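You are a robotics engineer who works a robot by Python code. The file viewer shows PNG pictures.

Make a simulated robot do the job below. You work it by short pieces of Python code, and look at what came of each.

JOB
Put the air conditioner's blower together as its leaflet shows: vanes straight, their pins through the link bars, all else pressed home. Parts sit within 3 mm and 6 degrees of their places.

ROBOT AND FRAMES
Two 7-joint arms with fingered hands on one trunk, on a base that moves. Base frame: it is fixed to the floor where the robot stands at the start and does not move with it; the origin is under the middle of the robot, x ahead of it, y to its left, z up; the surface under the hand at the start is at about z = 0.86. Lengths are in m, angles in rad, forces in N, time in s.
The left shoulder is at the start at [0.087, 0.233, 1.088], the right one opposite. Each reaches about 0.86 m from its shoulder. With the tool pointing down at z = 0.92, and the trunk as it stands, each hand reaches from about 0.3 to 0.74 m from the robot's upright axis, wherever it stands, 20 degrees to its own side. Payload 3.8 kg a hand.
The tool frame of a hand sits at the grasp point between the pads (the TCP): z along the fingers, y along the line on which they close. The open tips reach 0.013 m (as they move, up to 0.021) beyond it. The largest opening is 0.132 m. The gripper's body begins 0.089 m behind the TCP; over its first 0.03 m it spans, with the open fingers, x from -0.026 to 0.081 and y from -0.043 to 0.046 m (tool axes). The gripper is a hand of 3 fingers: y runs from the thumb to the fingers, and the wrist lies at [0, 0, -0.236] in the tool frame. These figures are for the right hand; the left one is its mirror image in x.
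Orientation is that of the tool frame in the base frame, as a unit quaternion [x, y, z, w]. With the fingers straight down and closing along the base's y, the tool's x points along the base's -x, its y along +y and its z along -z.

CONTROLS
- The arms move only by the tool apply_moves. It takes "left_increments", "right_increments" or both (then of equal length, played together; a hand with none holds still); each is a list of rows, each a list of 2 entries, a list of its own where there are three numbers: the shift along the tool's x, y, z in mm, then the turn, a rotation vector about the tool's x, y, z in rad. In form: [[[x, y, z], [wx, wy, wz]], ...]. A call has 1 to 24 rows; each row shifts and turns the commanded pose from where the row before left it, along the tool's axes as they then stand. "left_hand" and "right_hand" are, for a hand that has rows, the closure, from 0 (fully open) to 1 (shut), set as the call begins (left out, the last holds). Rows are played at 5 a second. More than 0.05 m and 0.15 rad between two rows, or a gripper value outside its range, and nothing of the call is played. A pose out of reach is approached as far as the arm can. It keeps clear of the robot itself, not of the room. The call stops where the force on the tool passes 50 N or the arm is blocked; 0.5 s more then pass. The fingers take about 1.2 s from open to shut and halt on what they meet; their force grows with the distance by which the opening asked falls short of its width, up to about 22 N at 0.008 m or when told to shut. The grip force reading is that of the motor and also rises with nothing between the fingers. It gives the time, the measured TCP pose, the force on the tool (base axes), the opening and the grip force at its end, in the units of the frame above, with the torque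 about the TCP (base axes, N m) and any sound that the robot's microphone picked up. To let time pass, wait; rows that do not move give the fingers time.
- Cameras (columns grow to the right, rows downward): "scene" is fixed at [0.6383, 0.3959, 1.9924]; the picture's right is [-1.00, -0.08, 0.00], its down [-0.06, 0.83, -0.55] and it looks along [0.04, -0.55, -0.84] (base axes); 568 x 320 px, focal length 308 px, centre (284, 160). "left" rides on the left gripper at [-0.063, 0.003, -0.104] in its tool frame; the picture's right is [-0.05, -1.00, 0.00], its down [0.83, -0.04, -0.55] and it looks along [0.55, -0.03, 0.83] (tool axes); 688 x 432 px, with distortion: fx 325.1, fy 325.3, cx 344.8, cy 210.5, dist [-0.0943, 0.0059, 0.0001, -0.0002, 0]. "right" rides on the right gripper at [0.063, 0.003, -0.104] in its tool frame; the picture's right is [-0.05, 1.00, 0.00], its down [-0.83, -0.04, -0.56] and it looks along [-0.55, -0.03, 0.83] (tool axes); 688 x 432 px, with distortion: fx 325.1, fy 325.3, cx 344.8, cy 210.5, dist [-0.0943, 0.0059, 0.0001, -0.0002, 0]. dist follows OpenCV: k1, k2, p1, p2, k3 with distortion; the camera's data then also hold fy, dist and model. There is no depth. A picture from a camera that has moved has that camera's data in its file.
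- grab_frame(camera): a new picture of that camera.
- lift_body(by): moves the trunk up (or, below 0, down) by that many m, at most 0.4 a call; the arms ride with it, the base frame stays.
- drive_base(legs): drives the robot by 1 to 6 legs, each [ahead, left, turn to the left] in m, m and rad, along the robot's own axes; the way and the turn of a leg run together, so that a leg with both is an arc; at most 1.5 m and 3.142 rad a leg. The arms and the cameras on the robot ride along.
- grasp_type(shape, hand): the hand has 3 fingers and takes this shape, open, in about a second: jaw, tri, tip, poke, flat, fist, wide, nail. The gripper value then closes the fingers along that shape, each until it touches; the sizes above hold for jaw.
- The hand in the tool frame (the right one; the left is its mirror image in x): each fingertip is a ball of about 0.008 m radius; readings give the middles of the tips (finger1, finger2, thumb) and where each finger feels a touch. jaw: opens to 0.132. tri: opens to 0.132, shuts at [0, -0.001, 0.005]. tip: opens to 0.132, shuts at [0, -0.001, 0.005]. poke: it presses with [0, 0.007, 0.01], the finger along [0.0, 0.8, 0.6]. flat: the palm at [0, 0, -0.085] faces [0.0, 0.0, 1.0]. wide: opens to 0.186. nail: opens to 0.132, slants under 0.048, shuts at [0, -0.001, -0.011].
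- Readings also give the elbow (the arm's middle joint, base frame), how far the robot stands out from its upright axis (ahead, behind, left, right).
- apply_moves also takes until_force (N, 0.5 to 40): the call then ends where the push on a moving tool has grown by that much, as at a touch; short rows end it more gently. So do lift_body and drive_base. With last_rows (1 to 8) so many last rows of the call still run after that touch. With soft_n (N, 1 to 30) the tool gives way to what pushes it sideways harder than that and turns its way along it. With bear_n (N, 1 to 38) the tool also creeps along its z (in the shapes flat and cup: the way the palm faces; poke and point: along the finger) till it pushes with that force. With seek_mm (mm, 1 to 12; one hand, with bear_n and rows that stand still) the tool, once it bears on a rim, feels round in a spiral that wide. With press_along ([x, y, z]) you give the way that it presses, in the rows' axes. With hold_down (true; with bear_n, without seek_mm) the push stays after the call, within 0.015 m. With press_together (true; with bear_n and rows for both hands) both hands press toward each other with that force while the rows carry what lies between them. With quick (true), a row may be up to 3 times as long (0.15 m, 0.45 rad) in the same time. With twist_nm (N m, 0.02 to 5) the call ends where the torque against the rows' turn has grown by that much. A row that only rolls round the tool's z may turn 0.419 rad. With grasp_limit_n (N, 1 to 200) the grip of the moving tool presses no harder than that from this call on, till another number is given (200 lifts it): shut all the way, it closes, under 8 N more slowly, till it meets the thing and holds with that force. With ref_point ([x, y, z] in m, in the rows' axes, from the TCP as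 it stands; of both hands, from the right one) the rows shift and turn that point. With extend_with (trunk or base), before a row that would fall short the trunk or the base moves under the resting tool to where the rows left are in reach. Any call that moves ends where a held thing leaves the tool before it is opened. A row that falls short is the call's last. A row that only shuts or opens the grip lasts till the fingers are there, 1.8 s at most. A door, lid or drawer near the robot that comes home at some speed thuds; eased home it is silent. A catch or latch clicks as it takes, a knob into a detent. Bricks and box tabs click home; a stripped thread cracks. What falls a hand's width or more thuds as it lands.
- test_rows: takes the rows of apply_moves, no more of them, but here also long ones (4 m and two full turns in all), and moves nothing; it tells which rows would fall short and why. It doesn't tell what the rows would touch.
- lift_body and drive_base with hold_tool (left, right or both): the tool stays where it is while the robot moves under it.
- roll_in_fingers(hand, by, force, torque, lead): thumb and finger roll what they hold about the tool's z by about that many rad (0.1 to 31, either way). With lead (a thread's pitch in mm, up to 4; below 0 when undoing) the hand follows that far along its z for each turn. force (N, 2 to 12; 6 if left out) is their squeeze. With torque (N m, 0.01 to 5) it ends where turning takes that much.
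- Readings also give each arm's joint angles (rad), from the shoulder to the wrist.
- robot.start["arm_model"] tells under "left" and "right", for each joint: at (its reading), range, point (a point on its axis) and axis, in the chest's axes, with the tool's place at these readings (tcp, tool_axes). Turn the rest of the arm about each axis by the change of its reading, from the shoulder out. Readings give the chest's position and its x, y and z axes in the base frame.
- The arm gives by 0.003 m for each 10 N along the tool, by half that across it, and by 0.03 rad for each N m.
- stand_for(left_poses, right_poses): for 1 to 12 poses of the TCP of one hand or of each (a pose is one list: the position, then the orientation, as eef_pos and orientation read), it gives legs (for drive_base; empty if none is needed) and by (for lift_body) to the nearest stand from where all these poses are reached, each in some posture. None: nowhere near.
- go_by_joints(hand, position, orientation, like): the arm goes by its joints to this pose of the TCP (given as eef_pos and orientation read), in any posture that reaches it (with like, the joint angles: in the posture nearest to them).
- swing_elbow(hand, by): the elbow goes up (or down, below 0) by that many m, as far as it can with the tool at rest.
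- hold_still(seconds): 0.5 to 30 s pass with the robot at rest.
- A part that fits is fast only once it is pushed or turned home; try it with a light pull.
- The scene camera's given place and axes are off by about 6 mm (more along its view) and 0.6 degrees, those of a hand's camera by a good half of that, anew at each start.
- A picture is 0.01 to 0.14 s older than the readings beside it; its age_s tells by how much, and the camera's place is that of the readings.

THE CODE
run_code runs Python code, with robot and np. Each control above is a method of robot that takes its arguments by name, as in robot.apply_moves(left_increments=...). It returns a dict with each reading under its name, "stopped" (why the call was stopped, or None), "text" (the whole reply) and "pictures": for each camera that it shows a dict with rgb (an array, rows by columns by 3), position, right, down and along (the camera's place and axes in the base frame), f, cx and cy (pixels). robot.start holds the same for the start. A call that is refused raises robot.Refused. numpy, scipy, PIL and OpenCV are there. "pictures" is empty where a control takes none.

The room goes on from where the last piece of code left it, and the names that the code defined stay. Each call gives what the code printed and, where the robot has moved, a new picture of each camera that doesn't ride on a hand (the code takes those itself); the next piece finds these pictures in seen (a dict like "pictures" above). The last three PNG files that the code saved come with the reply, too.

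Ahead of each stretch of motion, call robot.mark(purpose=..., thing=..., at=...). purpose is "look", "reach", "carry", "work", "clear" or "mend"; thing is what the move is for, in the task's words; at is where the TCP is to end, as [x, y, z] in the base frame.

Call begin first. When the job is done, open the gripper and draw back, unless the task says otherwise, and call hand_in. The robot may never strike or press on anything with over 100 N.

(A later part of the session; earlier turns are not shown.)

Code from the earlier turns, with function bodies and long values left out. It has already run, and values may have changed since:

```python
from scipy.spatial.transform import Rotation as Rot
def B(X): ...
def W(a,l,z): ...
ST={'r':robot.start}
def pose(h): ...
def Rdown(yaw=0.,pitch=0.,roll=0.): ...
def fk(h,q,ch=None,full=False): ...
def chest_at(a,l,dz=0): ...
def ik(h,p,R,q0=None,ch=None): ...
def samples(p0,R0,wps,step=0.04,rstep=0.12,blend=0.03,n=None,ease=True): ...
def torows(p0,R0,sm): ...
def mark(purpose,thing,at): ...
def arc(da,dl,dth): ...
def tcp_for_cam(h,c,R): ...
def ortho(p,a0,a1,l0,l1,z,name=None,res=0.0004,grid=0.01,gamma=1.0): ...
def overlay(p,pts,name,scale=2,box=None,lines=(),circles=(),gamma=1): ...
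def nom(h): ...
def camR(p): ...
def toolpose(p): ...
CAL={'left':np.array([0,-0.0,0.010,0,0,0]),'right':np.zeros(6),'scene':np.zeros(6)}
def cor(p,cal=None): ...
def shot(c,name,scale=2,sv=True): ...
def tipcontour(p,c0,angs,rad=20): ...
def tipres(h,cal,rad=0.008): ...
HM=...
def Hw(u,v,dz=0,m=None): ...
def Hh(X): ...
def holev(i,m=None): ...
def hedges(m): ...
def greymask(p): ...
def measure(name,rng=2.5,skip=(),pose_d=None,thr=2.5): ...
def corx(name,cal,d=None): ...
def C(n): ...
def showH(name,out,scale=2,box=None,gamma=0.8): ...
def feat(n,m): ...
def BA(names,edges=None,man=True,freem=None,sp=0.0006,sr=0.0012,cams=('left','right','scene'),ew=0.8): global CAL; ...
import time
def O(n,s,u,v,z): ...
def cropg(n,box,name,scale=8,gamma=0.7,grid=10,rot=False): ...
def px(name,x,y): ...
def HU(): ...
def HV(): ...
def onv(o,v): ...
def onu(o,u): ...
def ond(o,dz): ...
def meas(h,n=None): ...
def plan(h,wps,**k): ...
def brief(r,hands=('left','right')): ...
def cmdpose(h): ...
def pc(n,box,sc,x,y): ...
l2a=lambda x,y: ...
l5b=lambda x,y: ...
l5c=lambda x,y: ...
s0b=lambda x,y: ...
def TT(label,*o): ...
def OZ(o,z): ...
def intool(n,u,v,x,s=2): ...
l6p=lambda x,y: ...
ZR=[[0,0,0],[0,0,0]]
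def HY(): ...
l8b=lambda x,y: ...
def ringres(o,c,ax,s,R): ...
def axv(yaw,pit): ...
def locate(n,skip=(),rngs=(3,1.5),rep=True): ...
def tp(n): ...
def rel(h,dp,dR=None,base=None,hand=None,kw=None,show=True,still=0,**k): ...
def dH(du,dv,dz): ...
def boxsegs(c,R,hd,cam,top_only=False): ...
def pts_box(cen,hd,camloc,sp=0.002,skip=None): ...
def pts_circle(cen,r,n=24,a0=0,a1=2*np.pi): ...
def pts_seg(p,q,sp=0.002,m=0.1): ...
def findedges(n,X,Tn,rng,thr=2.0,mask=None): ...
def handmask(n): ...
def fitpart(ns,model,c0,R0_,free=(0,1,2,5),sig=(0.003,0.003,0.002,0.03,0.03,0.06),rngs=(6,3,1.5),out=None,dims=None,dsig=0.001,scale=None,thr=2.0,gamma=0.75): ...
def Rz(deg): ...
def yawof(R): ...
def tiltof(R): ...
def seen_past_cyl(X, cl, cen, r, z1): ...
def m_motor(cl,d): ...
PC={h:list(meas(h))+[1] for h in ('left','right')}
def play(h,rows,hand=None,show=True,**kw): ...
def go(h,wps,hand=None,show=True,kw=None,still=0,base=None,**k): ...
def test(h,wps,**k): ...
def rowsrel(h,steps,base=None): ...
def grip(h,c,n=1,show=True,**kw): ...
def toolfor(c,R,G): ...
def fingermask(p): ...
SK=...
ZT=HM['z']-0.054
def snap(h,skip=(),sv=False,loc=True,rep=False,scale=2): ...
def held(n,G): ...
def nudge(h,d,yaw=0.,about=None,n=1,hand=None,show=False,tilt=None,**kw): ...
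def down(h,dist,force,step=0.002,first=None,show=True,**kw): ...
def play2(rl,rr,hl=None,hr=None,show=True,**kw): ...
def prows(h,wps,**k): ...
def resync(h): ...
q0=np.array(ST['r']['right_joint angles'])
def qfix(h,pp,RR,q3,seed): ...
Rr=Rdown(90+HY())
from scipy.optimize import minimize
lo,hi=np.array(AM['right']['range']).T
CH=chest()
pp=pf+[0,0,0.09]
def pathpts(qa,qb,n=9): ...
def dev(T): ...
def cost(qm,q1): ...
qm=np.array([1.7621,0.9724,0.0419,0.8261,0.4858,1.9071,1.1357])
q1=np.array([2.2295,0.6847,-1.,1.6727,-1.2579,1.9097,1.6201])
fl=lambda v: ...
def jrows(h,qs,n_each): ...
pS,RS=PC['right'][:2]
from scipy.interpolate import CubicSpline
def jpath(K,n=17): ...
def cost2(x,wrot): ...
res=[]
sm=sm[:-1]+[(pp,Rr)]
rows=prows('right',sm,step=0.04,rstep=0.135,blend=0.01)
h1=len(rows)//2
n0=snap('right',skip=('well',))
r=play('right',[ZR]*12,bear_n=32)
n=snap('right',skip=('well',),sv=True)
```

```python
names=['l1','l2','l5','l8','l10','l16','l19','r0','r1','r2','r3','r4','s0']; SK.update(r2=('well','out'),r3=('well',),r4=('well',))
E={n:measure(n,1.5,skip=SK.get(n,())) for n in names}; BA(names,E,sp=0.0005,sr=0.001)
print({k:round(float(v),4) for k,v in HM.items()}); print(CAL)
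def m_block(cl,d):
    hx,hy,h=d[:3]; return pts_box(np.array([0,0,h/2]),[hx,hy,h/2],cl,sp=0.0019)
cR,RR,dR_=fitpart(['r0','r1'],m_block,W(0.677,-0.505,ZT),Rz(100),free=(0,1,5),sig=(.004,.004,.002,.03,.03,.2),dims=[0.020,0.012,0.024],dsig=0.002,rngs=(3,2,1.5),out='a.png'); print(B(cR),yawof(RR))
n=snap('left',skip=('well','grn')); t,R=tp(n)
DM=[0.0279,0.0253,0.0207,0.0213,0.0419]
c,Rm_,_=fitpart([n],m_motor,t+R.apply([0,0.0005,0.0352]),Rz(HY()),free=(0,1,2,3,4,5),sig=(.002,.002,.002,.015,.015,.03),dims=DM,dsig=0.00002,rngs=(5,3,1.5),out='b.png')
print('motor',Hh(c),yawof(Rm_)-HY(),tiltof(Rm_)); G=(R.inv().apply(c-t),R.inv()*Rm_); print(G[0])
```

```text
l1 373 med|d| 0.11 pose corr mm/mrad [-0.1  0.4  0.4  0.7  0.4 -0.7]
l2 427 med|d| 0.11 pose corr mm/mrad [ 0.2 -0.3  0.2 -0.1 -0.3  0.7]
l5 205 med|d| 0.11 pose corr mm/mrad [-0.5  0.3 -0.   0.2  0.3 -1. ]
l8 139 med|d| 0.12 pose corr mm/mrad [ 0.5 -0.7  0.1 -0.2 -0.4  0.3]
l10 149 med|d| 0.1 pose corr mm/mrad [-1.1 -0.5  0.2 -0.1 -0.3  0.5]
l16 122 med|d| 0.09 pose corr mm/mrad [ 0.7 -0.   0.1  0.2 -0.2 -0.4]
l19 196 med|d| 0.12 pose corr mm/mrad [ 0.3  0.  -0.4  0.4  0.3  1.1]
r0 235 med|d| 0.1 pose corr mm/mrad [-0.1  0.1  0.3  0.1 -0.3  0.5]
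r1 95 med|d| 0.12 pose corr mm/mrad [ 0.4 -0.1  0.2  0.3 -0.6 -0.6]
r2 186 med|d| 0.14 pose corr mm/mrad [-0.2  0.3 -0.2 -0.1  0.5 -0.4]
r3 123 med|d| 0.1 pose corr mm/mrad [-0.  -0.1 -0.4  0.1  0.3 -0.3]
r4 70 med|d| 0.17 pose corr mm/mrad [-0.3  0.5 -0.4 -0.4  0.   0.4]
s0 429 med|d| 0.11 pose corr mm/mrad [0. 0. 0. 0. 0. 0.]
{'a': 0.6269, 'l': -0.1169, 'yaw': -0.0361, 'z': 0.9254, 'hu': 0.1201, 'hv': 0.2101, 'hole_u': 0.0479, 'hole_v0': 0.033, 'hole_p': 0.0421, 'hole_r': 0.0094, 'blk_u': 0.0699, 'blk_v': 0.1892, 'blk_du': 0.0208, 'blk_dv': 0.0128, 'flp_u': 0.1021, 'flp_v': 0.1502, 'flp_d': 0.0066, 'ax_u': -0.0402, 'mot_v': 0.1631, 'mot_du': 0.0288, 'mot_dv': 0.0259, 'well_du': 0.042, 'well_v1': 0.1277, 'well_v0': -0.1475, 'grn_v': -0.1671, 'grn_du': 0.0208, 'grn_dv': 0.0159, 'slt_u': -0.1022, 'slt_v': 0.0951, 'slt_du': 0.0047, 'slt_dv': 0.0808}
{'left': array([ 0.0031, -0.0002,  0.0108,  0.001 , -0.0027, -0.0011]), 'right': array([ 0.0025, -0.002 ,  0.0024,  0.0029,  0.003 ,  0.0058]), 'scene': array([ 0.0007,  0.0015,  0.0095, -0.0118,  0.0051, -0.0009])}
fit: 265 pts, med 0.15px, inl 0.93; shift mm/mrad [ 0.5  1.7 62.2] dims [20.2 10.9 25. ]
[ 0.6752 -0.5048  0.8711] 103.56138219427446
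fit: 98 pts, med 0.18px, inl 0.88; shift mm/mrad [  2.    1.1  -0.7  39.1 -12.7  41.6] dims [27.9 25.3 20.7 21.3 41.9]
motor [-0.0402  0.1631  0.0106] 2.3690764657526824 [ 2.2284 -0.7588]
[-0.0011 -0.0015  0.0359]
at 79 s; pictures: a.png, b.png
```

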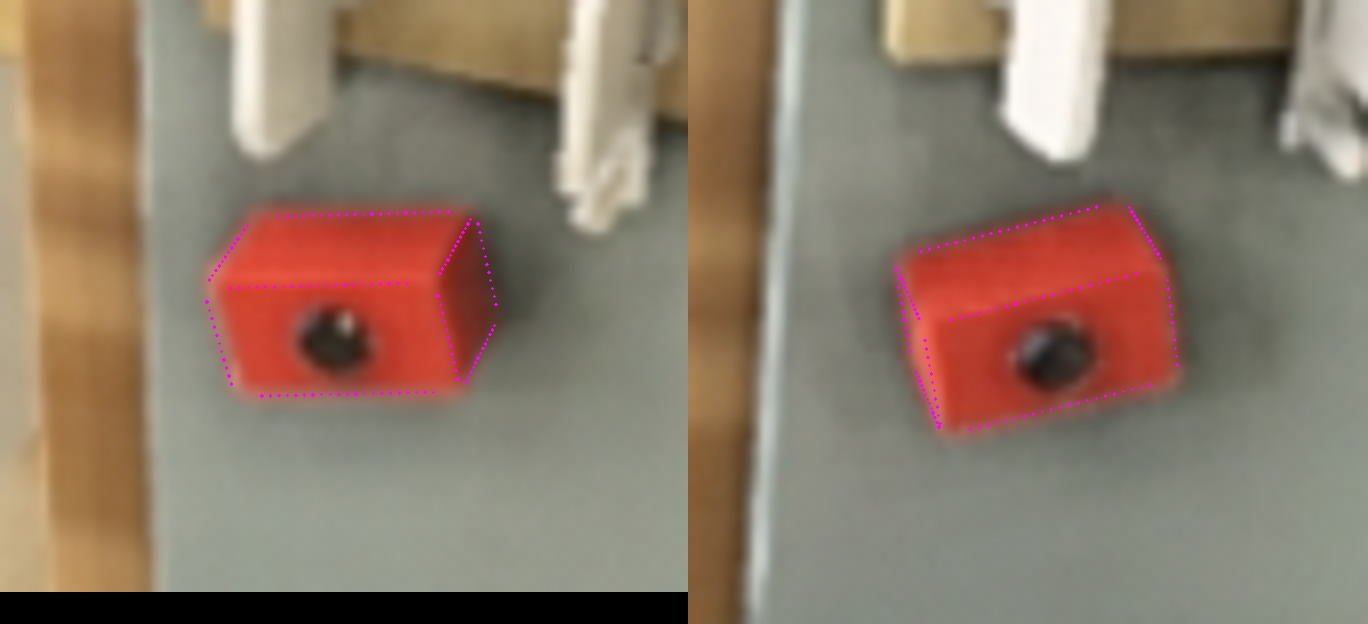

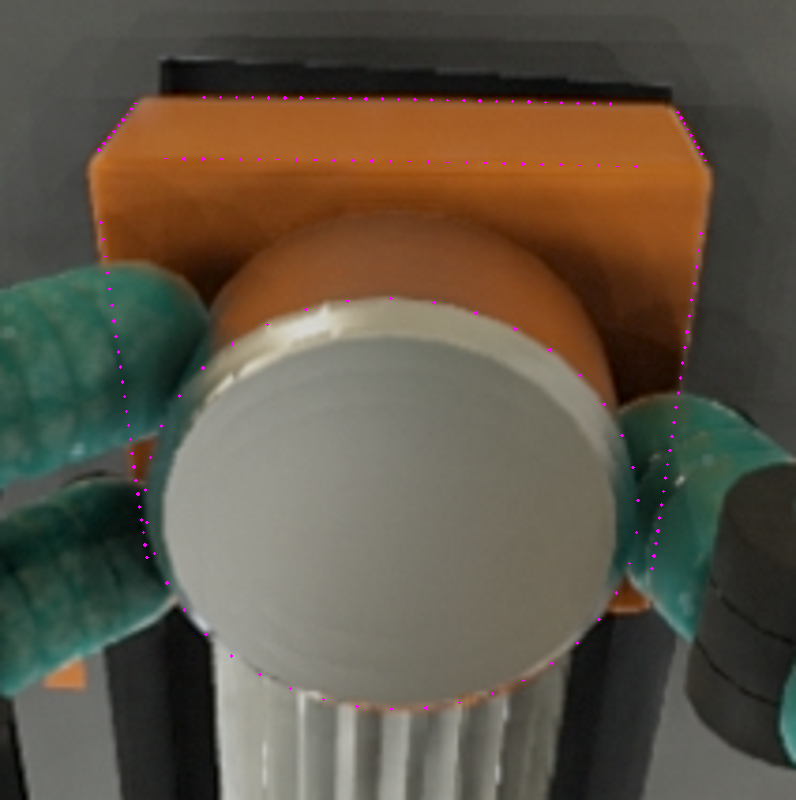

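```python
resync('right'); PC['right'][0]=PC['right'][0]-[0,0,0.015]
pt,Rt=toolfor(Hw(HM['ax_u'],HM['mot_v'],0.003),Rz(HY()),G)
p0,R0=PC['left'][:2]; rl=torows(p0,R0,samples(p0,R0,[(p0+pt-t,(Rt*R.inv())*R0)],n=4,blend=0))
wr=[(Hw(HM['ax_u'],-0.02,0.08),Rr),(W(0.62,-0.36,1.04),Rdown(135)),(W(0.675,-0.47,1.02),Rdown(180))]
if test('right',wr):
    mark('carry','motor (orange)',pt-[0,0,0.008])
    r=play2(rl,prows('right',wr,blend=0.025),hr=0.55)
    nr=snap('right',skip=('well','out'),sv=True,rep=True)
    n=snap('left',skip=('well','grn')); c,Rm_=held(n,G)
    c,Rm_,_=fitpart([n],m_motor,c,Rm_,free=(0,1,2,3,4,5),sig=(.001,.001,.001,.015,.015,.03),dims=DM,dsig=0.00002,rngs=(3,1.5),out='b.png')
    print('motor',Hh(c),yawof(Rm_)-HY(),tiltof(Rm_)); t,R=tp(n); G=(R.inv().apply(c-t),R.inv()*Rm_)
```

```text
17 rows: every row is in reach
t=82.7 stopped=None
 left: B=[0.594  0.049  0.9641] H=[-0.0389  0.1646  0.0387] ypr=[85.73 -1.53  1.21] F=[-0.4  0.3 -2.4] M=[ 0.04  0.02 -0.03] w=0.0367 g=22.7 q=[ 2.25  1.36 -1.47  2.06 -1.18  1.52  1.09]
   meas-cmd mm [0.4 0.  0.4] deg [ 0.34  0.19 -0.  ]
 right: B=[ 0.6756 -0.4706  1.0191] H=[ 0.0614 -0.3517  0.0937] ypr=[179.87   0.03  -0.23] F=[ 0.2 -0.9 -0.8] M=[-0.01  0.01  0.01] w=0.0594 g=0.1 q=[ 1.94  1.48 -1.04  1.64 -1.33  1.87 -0.89]
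   meas-cmd mm [ 0.6 -0.6 -0.9] deg [ 0.23  0.03 -0.13]
 left_touch: [[-0.009, 0.0182, 0.0036], [0.0063, 0.0279, 0.0139], [-0.0009, -0.0211, 0.0044]]
r6 edges 81 med 0.11 corr vs mean reading mm [-0.5 -0.5 -0.4] mrad [-0.9  0.2  0.3]
fit: 102 pts, med 0.13px, inl 0.94; shift mm/mrad [ 0.  -0.  -0.2  0.7 -2.   3.8] dims [27.9 25.3 20.7 21.3 41.9]
motor [-0.0388  0.164   0.0023] 0.18923608502885747 [0.0746 0.1485]
at 83 s; pictures: scene, r6.png, b.png
```

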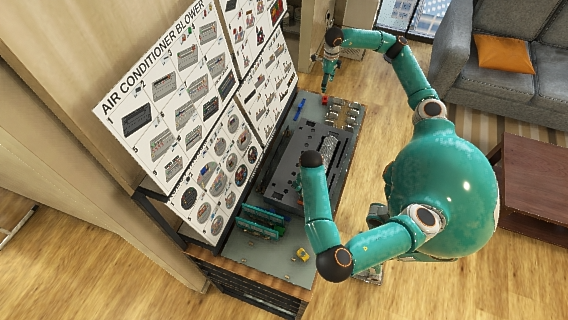

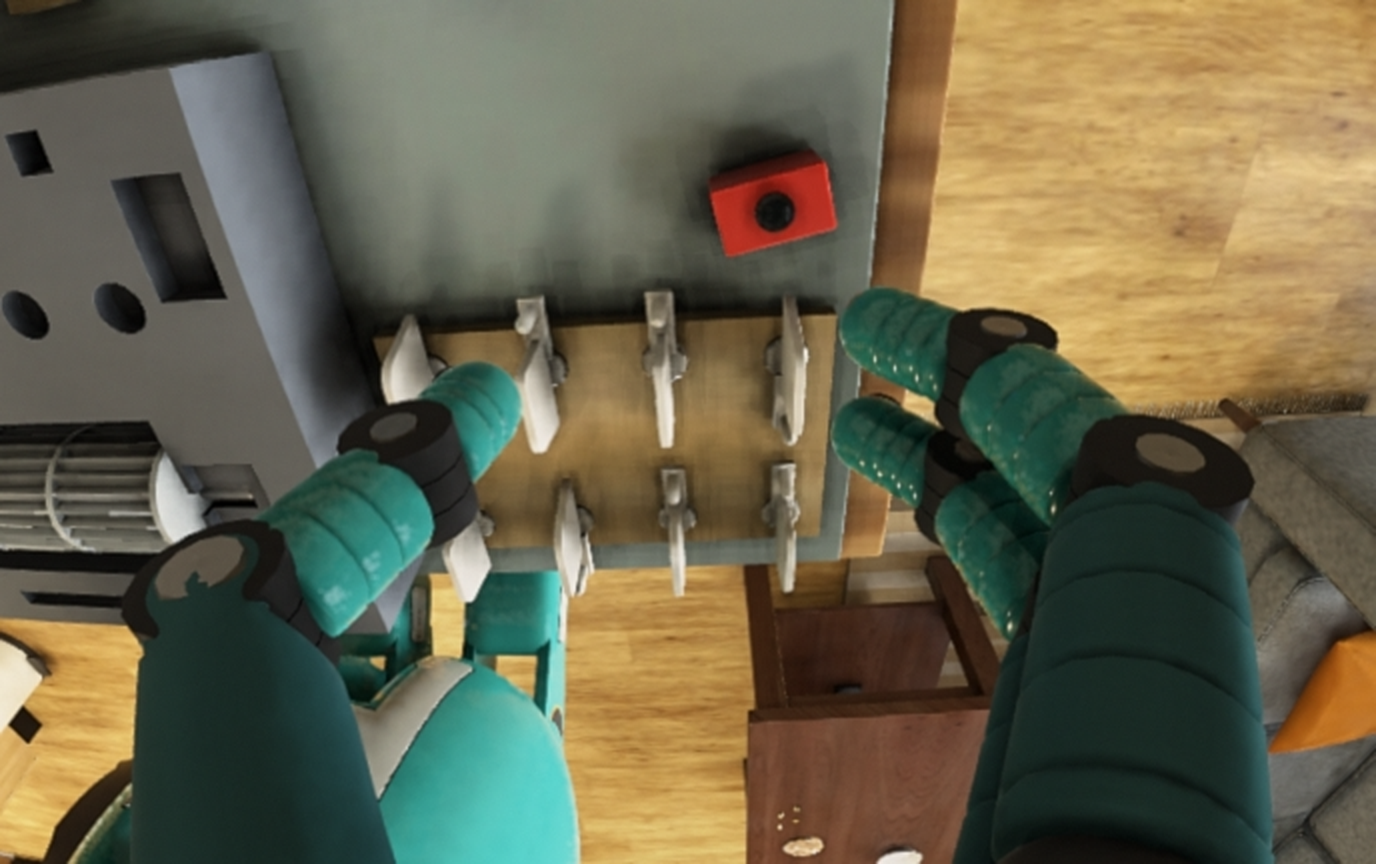

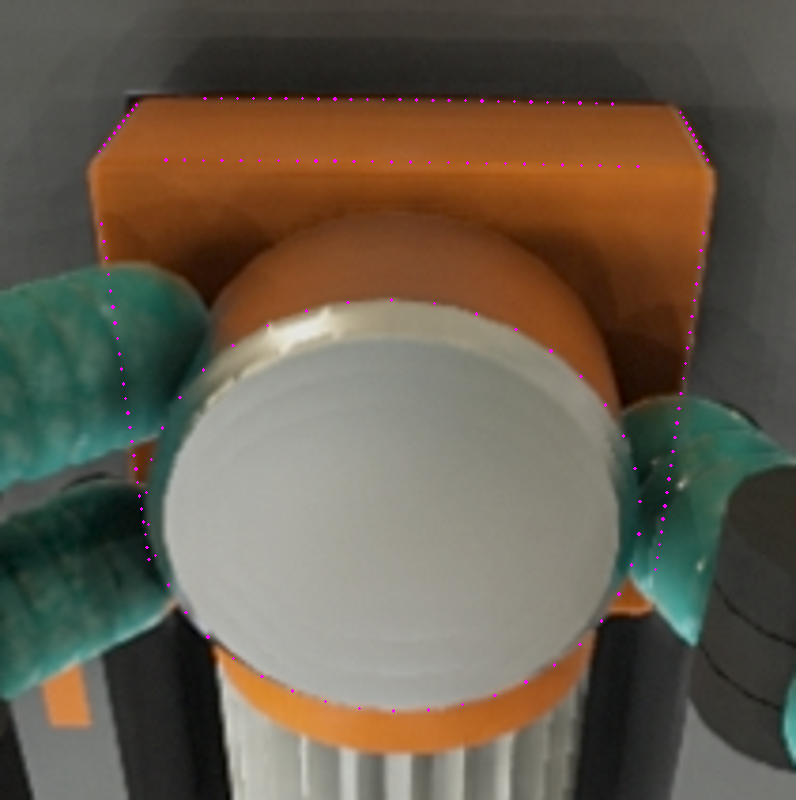

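```python
e=np.array([HM['ax_u'],HM['mot_v'],0])-Hh(c)
r=down('left',0.008,6,first=dH(e[0]*1.1,e[1]*1.1,0))
n=snap('left',skip=('well','grn')); c,Rm_=held(n,G); print('motor',Hh(c),yawof(Rm_)-HY())
if Hh(c)[2]<-0.0025:
    mark('work','motor (orange)',pose('left')[0]-[0,0,0.001])
    for F in (10,15,20,25,30):
        r=play('left',[ZR]*4,bear_n=F,show=False); print(F,B(np.array(r['left_ft_force'])),r.get('heard'),Hh(pose('left')[0]))
        if 'heard' in r: break
    n=snap('left',skip=('well','grn'),sv=True); c,Rm_=held(n,G); print('motor',Hh(c),yawof(Rm_)-HY())
```

```text
t=84.0 stopped=None
 left: B=[0.592  0.0463 0.9566] H=[-0.0409  0.1618  0.0312] ypr=[85.72 -1.66  1.03] F=[ 0.2  0.7 -1.3] M=[-0.03 -0.01  0.03] w=0.0367 g=22.2 q=[ 2.24  1.36 -1.47  2.08 -1.19  1.51  1.1 ]
   meas-cmd mm [-0.1 -1.8  0.9] deg [0.2  0.02 0.  ]
 left_touch: [[-0.0089, 0.0189, 0.0044], [0.0068, 0.0268, 0.0143], [-0.0008, -0.0204, 0.0038]]
motor [-0.0407  0.162  -0.0052] 0.23936443030728904
10 [1.1887 0.9523 6.    ] snap [-0.0406  0.1625  0.0313]
motor [-0.0403  0.1621 -0.0064] 0.19555346597916157
at 85 s; pictures: scene, l31.png
```

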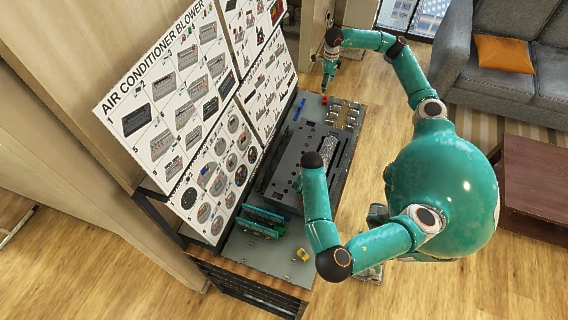

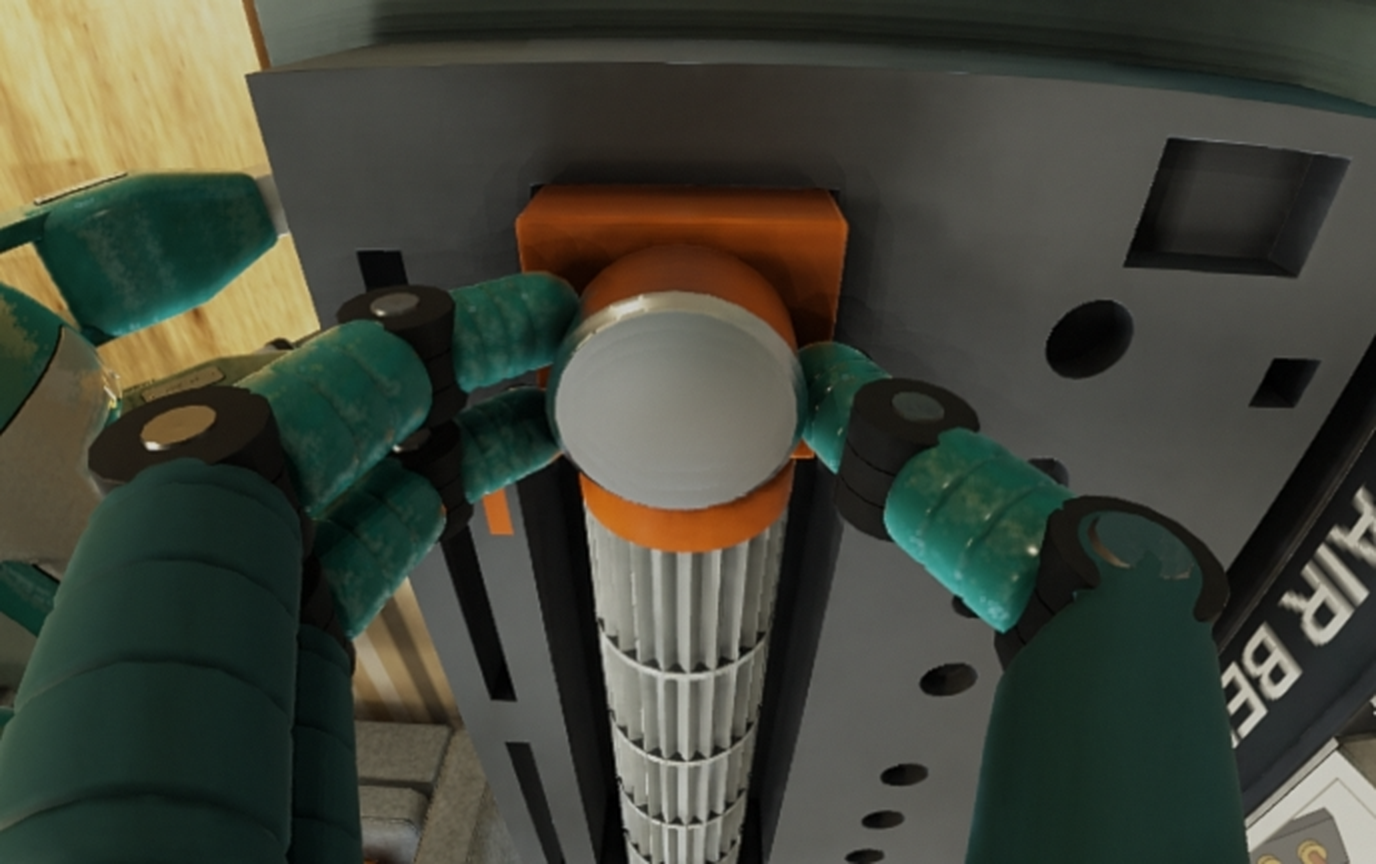

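```python
ZT=HM['z']-0.054
def m_green(cl,d):
    ps=m_block(cl,d); return [p for p in ps if (p[0]<-0.008 or abs(cl[1])<0.05 and abs(cl[0])<0.03)]
cG,RG,dG=fitpart(['l2','l5','l16'],m_green,W(0.658,0.183,ZT),Rz(0),free=(0,1,5),dims=[0.020,0.015,0.018],dsig=0.002,rngs=(2.5,1.5),out='a.png',gamma=0.6); print(B(cG),yawof(RG))
cY,RY,dY=fitpart(['l2','l5','l16','l6'],m_block,W(0.548,0.2362,ZT),Rz(-30),free=(0,1,5),dims=[0.020,0.012,0.025],dsig=0.002,rngs=(3,1.5),out='b.png'); print(B(cY),yawof(RY))
for yaw,(u,v) in ((88,(HM['ax_u'],HM['grn_v'])),(-2,(HM['blk_u'],-HM['blk_v'])),(88,(HM['blk_u'],-HM['blk_v']))):
    test('left',[(pose('left')[0]+[0,0,0.06],Rdown(88)),(Hw(u,v,0.07),Rdown(yaw)),(Hw(u,v,0.01),Rdown(yaw))])
```

```text
fit: 189 pts, med 0.22px, inl 0.95; shift mm/mrad [-0.1 -0.4 -9.8] dims [20.  14.8 19.1]
[0.6579 0.1826 0.8714] -0.5595477013042178
fit: 500 pts, med 0.30px, inl 0.81; shift mm/mrad [-0.4 -0.5 20.9] dims [19.6 11.9 24.4]
[0.5474 0.236  0.8714] -28.803045422030937
13 rows: every row is in reach
18 rows: every row is in reach
14 rows: every row is in reach
at 85 s; pictures: scene, a.png, b.png
```

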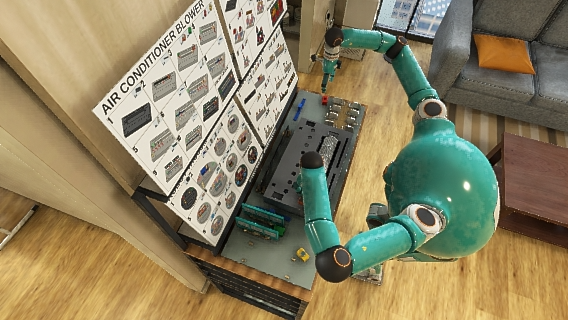

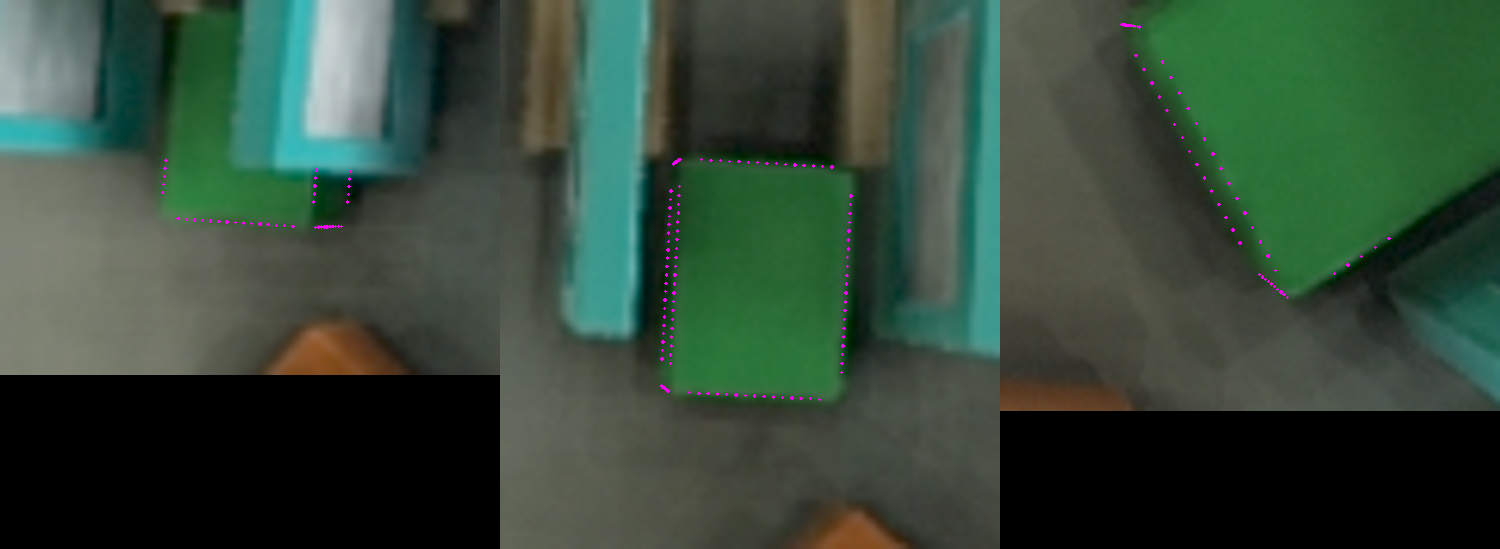

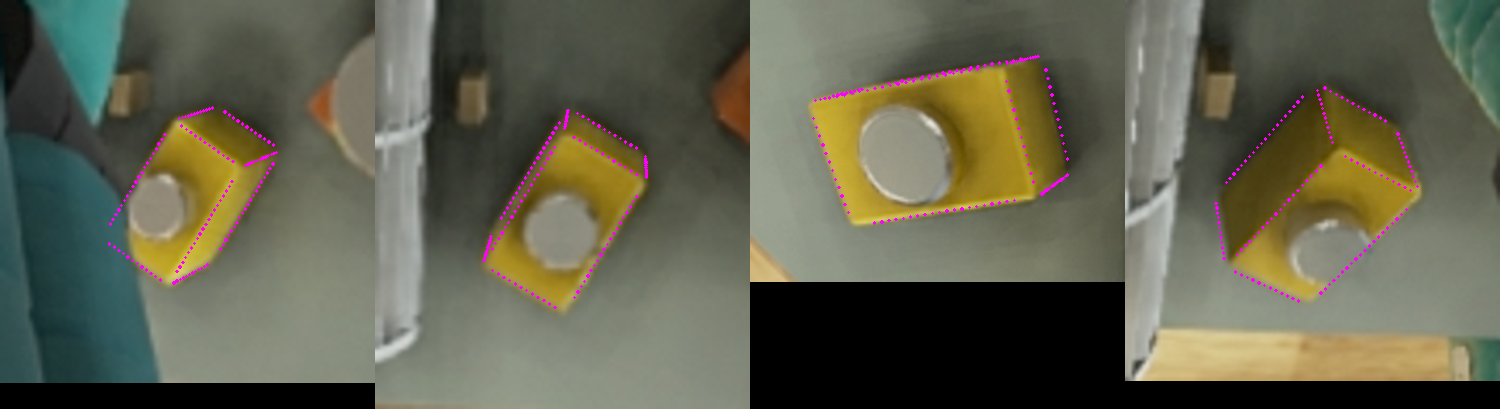

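```python
mark('clear','motor (orange)',pose('left')[0]+[0,0,0.04])
grip('left',0.60,show=False); print(ST['r'].get('heard'))
resync('left'); p0=PC['left'][0]
Rg=Rdown(90+yawof(RG))
mark('reach','bearing cap (green)',cG+[0,0,0.021])
r=go('left',[(p0+[0,0,0.045],PC['left'][1]),(cG+[0,0,0.125],Rg),(cG+[0,0,0.095],Rg)],step=0.03,blend=0.015)
n=snap('left',skip=('well','grn','mot'),sv=True,rep=True); t,R=tp(n); print(R.inv().apply(cG-t))
```

```text
None
t=88.9 stopped=None
 left: B=[0.6575 0.1816 0.9633] H=[0.0197 0.2994 0.0379] ypr=[89.4 -0.   0. ] F=[0.2 0.1 0.5] M=[-0.01 -0.02  0.01] w=0.0521 g=0.0 q=[ 2.17  1.54 -1.5   1.8  -1.27  1.6   0.71]
   meas-cmd mm [-0.4 -1.  -3.1] deg [-0.   -0.   -0.04]
l32 edges 121 med 0.17 corr vs mean reading mm [-0.6 -0.  -0.8] mrad [ 1.4  0.6 -0.5]
[-0.0009 -0.0012  0.0911]
at 89 s; pictures: scene, l32.png
```

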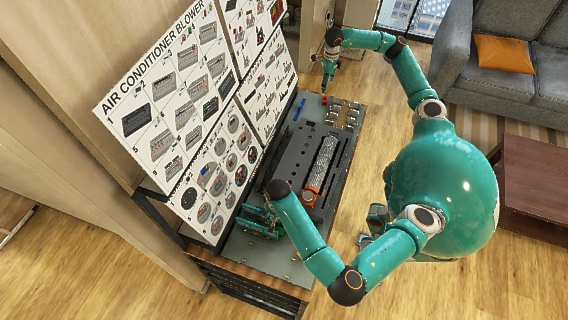

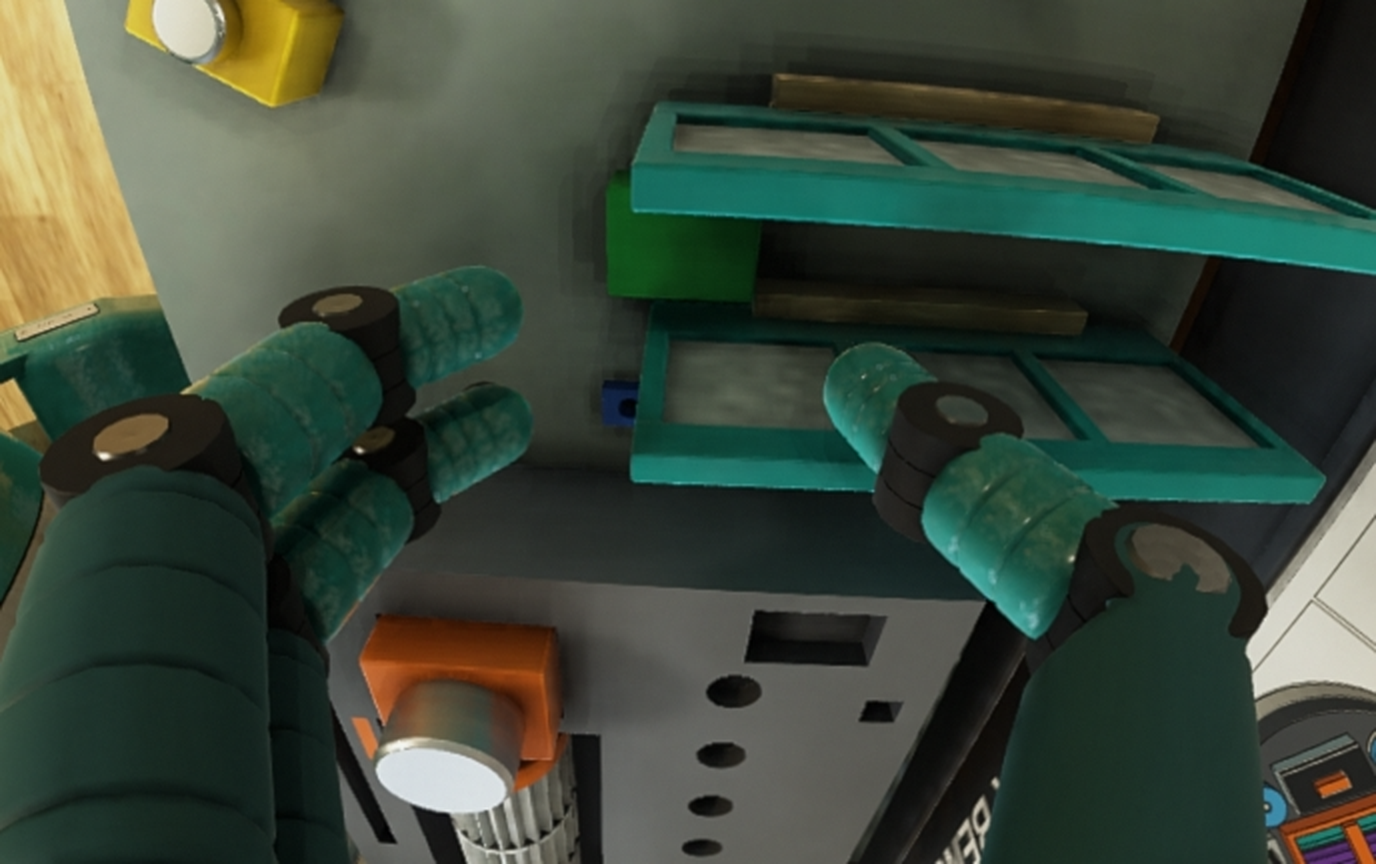

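```python
d=cG+[0,0,0.0212]-t
r=play('left',rowsrel('left',[d*[1,1,0]+[0,0,d[2]/6]]+[np.array([0,0,d[2]/6])]*5),until_force=5)
n=snap('left',loc=False); t,R=tp(n); print(R.inv().apply(cG-t))
e=R.inv().apply(cG+[0,0,0.0212]-t)*1000
if not r['stopped'] and np.linalg.norm(e)<5:
    r=play('left',[[fl(e*0.9),[0,0,0]]]+[ZR]*4,1.0,grasp_limit_n=16); print(r['left_fingertips'])
    n=snap('left',loc=False,sv=True); t,R=tp(n); print(R.inv().apply(cG-t))
```

```text
t=92.1 stopped=None
 left: B=[0.6582 0.1822 0.892 ] H=[ 0.0205  0.3001 -0.0334] ypr=[89.4   0.07  0.09] F=[0.8 0.6 0.3] M=[0.03 0.02 0.  ] w=0.0521 g=0.0 q=[ 2.03  1.53 -1.53  1.86 -1.35  1.44  0.73]
   meas-cmd mm [-0.7 -1.1 -3.4] deg [ 0.07  0.09 -0.03]
[ 0.0004 -0.0001  0.0197]
t=93.5 stopped=None
 left: B=[0.6581 0.1832 0.8932] H=[ 0.0203  0.3011 -0.0322] ypr=[89.4   0.07  0.09] F=[-0.3  0.6 -0.6] M=[-0.02  0.    0.02] w=0.0351 g=16.0 q=[ 2.03  1.53 -1.53  1.85 -1.35  1.44  0.73]
   meas-cmd mm [-0.7  0.6 -2.4] deg [ 0.05  0.07 -0.02]
 left_mean force: [0.04, 0.19, 0.09] | left_touch: [[-0.0121, 0.0192, 0.0046], [0.0112, 0.0191, 0.0049], [-0.0007, -0.0208, 0.0035]] | right_mean force: [0.54, 0.05, -0.04]
[[-0.0121, 0.0262, 0.0054], [0.0119, 0.0255, 0.0047], [0.0004, -0.025, 0.0039]]
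[0.0002 0.0001 0.0213]
at 93 s; pictures: scene, l34.png
```

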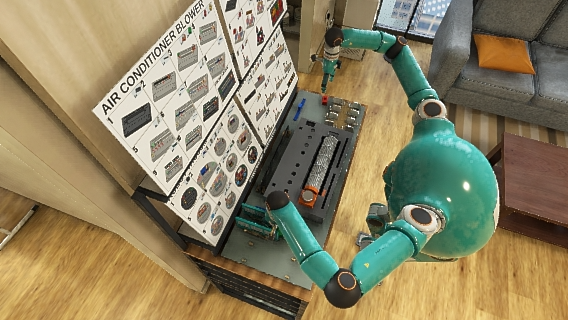

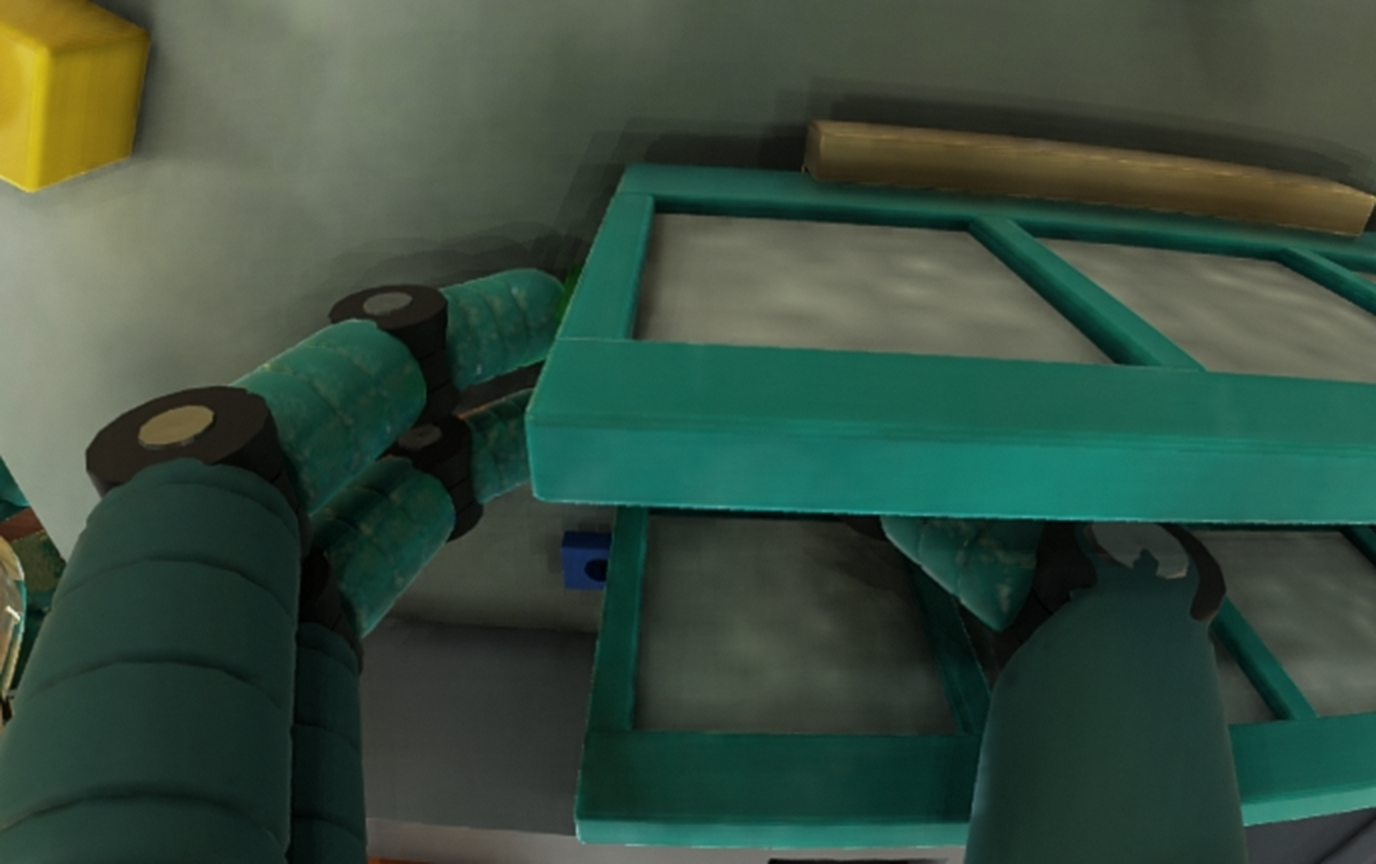

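```python
def carry(h,name,G,tgt,Rpart,lift,hover=0.005,via=(),app=0.035,**k):
    t,R=meas(h); PC[h][0]=0.5*(PC[h][0]+t)
    pt,Rt=toolfor(tgt+[0,0,hover],Rpart,G); p0,R0=PC[h][:2]
    wps=[(np.r_[p0[:2],lift],R0)]+list(via)+[(pt+[0,0,app],Rt)]
    k=dict(dict(step=0.035,rstep=0.11,blend=0.015),**k)
    if not test(h,wps+[(pt,Rt)],n=20): return None
    mark('carry',name,pt-[0,0,hover]); p0,R0=PC[h][:2]
    sm=samples(p0,R0,wps,**k)+[(pt+[0,0,app*f],Rt) for f in (0.6,0.3,0.1,0)]
    rows=torows(p0,R0,sm)
    while rows:
        m=24 if len(rows)<=24 or len(rows)>=30 else 20
        r=play(h,rows[:m],show=len(rows)<=m); rows=rows[m:]
        if r['stopped'] or 'out of reach' in r['text']: brief(r,(h,)); return None
    return r
def refit(h,G,model,dims,skip=(),sig=(.0015,.0015,.0005,.02,.02,.03),out='b.png',rngs=(5,3,1.5),sv=False,**k):
    n=snap(h,skip=skip,rep=True,sv=sv); c,Rp_=held(n,G)
    c,Rp_,_=fitpart([n],model,c,Rp_,free=(0,1,2,3,4,5),sig=sig,dims=dims,dsig=0.00002,rngs=rngs,out=out,**k)
    t,R=tp(n); print(' part',Hh(c),'yaw',round(yawof(Rp_)-HY(),2),'tilt',tiltof(Rp_)); return n,c,Rp_,(R.inv().apply(c-t),R.inv()*Rp_)
G=(R.inv().apply(cG-t),R.inv()*RG); TG=Hw(HM['ax_u'],HM['grn_v'],0)
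r=carry('left','bearing cap (green)',G,TG,Rz(HY()),1.015,via=[(Hw(HM['ax_u']+0.02,0.0,0.085),Rdown(88))],app=0.05)
if r: n,c,Rp_,G=refit('left',G,m_block,[0.02,0.015,0.0193],skip=('well','mot'),sv=True)
```

```text
20 rows: every row is in reach
t=98.5 stopped=None
 left: B=[ 0.5815 -0.284   0.9499] H=[-0.0394 -0.1687  0.0245] ypr=[87.93  0.07  0.09] F=[ 0.8 -0.7 -0.6] M=[ 0.02  0.01 -0.01] w=0.0352 g=15.8 q=[ 2.4   0.35 -1.47  1.4  -1.19  1.48  1.49]
   meas-cmd mm [ 0.6 -1.8 -1.8] deg [-0.02  0.07  0.09]
 left_touch: [[-0.0127, 0.0198, 0.0042], [0.0118, 0.0183, 0.0053], [-0.0004, -0.0198, 0.0041]]
l35 edges 94 med 0.25 corr vs mean reading mm [-0.4 -0.5 -0.5] mrad [-0.   0.4 -0.5]
fit: 83 pts, med 0.24px, inl 0.94; shift mm/mrad [  1.1  -0.4  -0.6 -16.7  -2.2  18.2] dims [20.  15.  19.3]
 part [-0.0387 -0.169   0.0025] yaw 1.09 tilt [-1.0145  0.0677]
at 99 s; pictures: scene, l35.png, b.png
```

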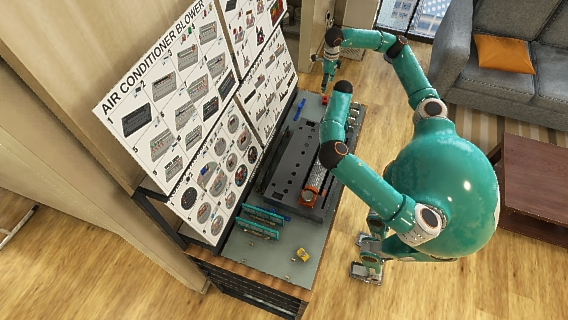

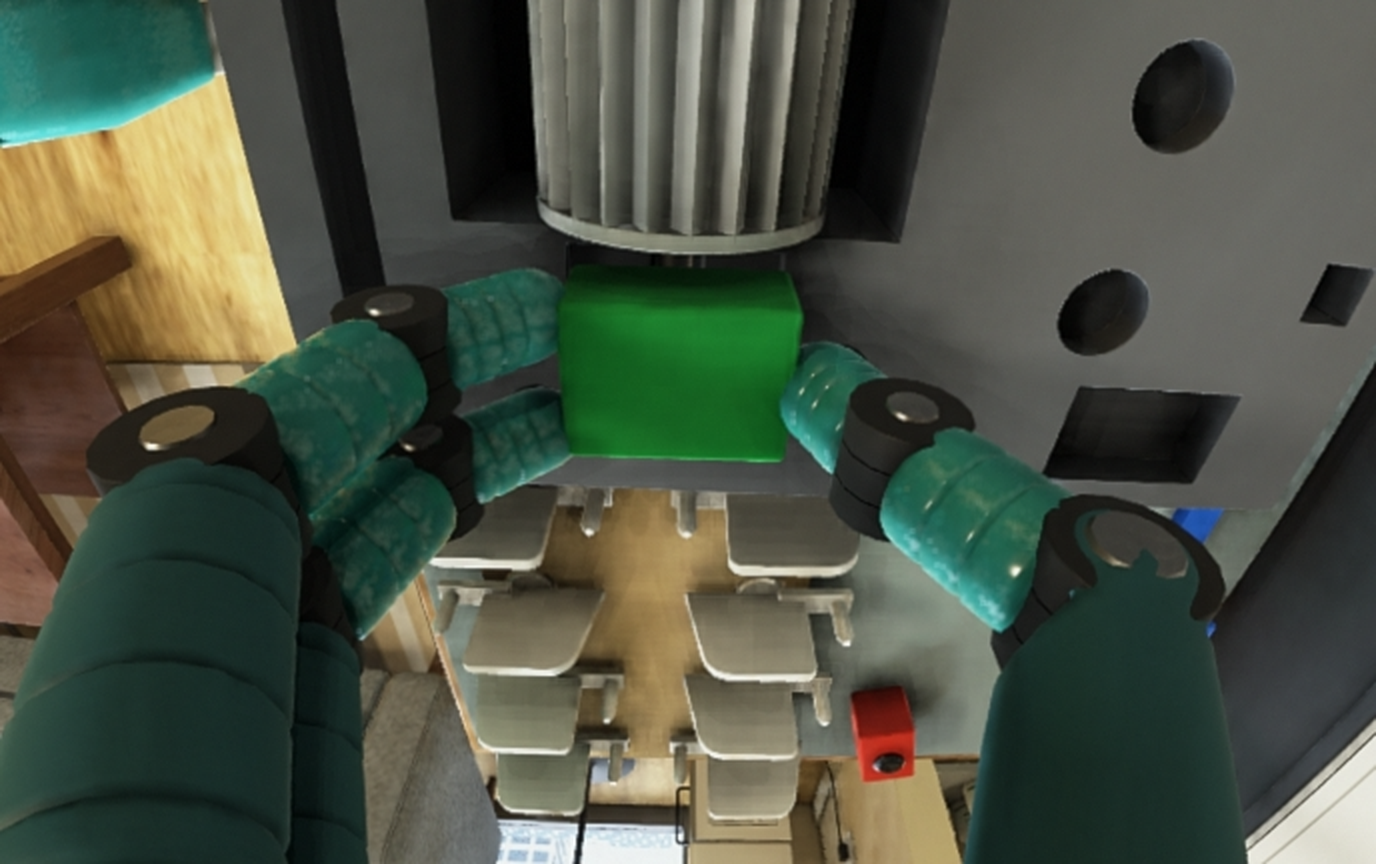

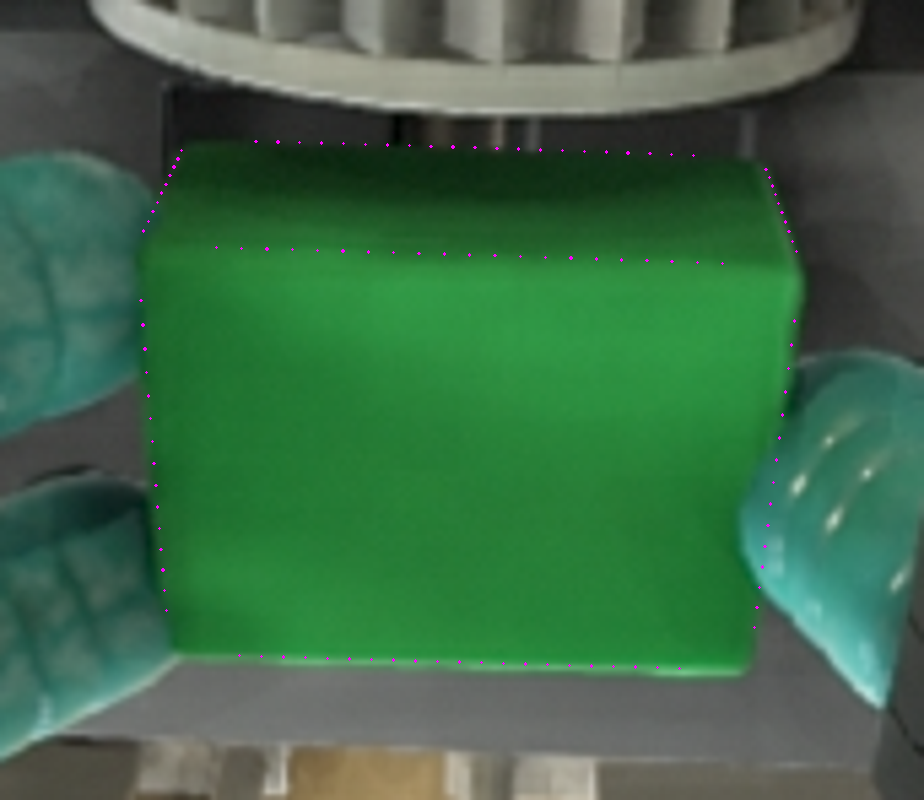

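```python
def align(h,G,c,Rp_,TG,yawT,skip,hover=0.0025,tol=0.0006,tries=2,gain=1.0,tiltgain=0.5):
    for i in range(tries):
        e=Hh(TG)-Hh(c); e[2]=min(0,hover+Hh(TG)[2]-Hh(c)[2]) if Hh(c)[2]-Hh(TG)[2]>0.0015 else 0.001
        ey=(yawT-yawof(Rp_)+90)%180-90
        if np.linalg.norm(e[:2])<tol and abs(ey)<0.5: break
        tl=-tiltof(Rp_)*tiltgain if i==0 and np.linalg.norm(tiltof(Rp_))>0.6 else None
        nudge(h,dH(*e)*gain,yaw=ey if abs(ey)>0.25 else 0,about=c-pose(h)[0],tilt=tl,n=2)
        n=snap(h,skip=skip); c,Rp_=held(n,G); print(' aligned',Hh(c),round(yawof(Rp_)-HY(),2),tiltof(Rp_))
    return c,Rp_
def press(h,Fs=(10,14,18),rows=5):
    for F in Fs:
        r=play(h,[ZR]*rows,bear_n=F,show=False); print(' press',F,B(np.array(r[h+'_ft_force'])),B(np.array(r[h+'_moment'])),r.get('heard'),Hh(pose(h)[0]),r.get(h+'_touch'))
        if 'heard' in r: return True
    return False
sk=('well','mot')
c,Rp_=align('left',G,c,Rp_,TG,HY(),sk,tries=1)
e=Hh(TG)-Hh(c)
r=down('left',Hh(c)[2]+0.007,4,first=dH(e[0]*.8,e[1]*.8,0))
n=snap('left',skip=sk); c,Rp_=held(n,G); print(Hh(c))
if Hh(c)[2]<-0.003 and 'heard' not in r:
    mark('work','bearing cap (green)',pose('left')[0]-[0,0,0.001]); ok=press('left')
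n=snap('left',skip=sk,sv=True); c,Rp_=held(n,G); print(Hh(c))
```

```text
aligned [-0.0399 -0.166   0.0022] -0.03 [-0.4322 -0.2092]
t=101.1 stopped=stopped in row 6 (left hand): the force on the tool changed by as much as was asked; the commanded pose now lies on the row's line, as far along as the tool got
 left: B=[ 0.581  -0.2815  0.9454] H=[-0.0399 -0.1661  0.02  ] ypr=[86.86  0.67 -0.05] F=[ 0.3 -2.3  1.8] M=[-0.04 -0.   -0.02] w=0.0352 g=16.2 q=[ 2.4   0.35 -1.48  1.41 -1.2   1.48  1.48]
   meas-cmd mm [1.6 0.6 3.5] deg [ 0.07 -0.09  0.08]
 left_touch: [[-0.0115, 0.0194, 0.0048], [0.0114, 0.0183, 0.0053], [-0.0004, -0.0201, 0.0044]] | stopped in row 6 (left hand): the force on the tool changed by as much as was asked; the commanded pose now lies on the row's line, as far along as the tool got
[-0.0412 -0.1668 -0.0033]
 press 10 [ 1.6795 -3.0626  7.4   ] [-0.007  -0.0123  0.    ] None [-0.0398 -0.1652  0.0167] [[-0.012, 0.0199, 0.0055], [0.0108, 0.0184, 0.0046], [0.0006, -0.0199, 0.004]]
 press 14 [ 2.1233 -4.2885 14.4   ] [-0.053   0.0787 -0.01  ] snap [-0.0408 -0.1665  0.015 ] [[-0.0116, 0.0191, 0.0044], [0.0119, 0.0199, 0.0079], [-0.0007, -0.0206, 0.0043]]
[-0.0406 -0.1679 -0.0083]
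at 104 s; pictures: scene, l38.png
```

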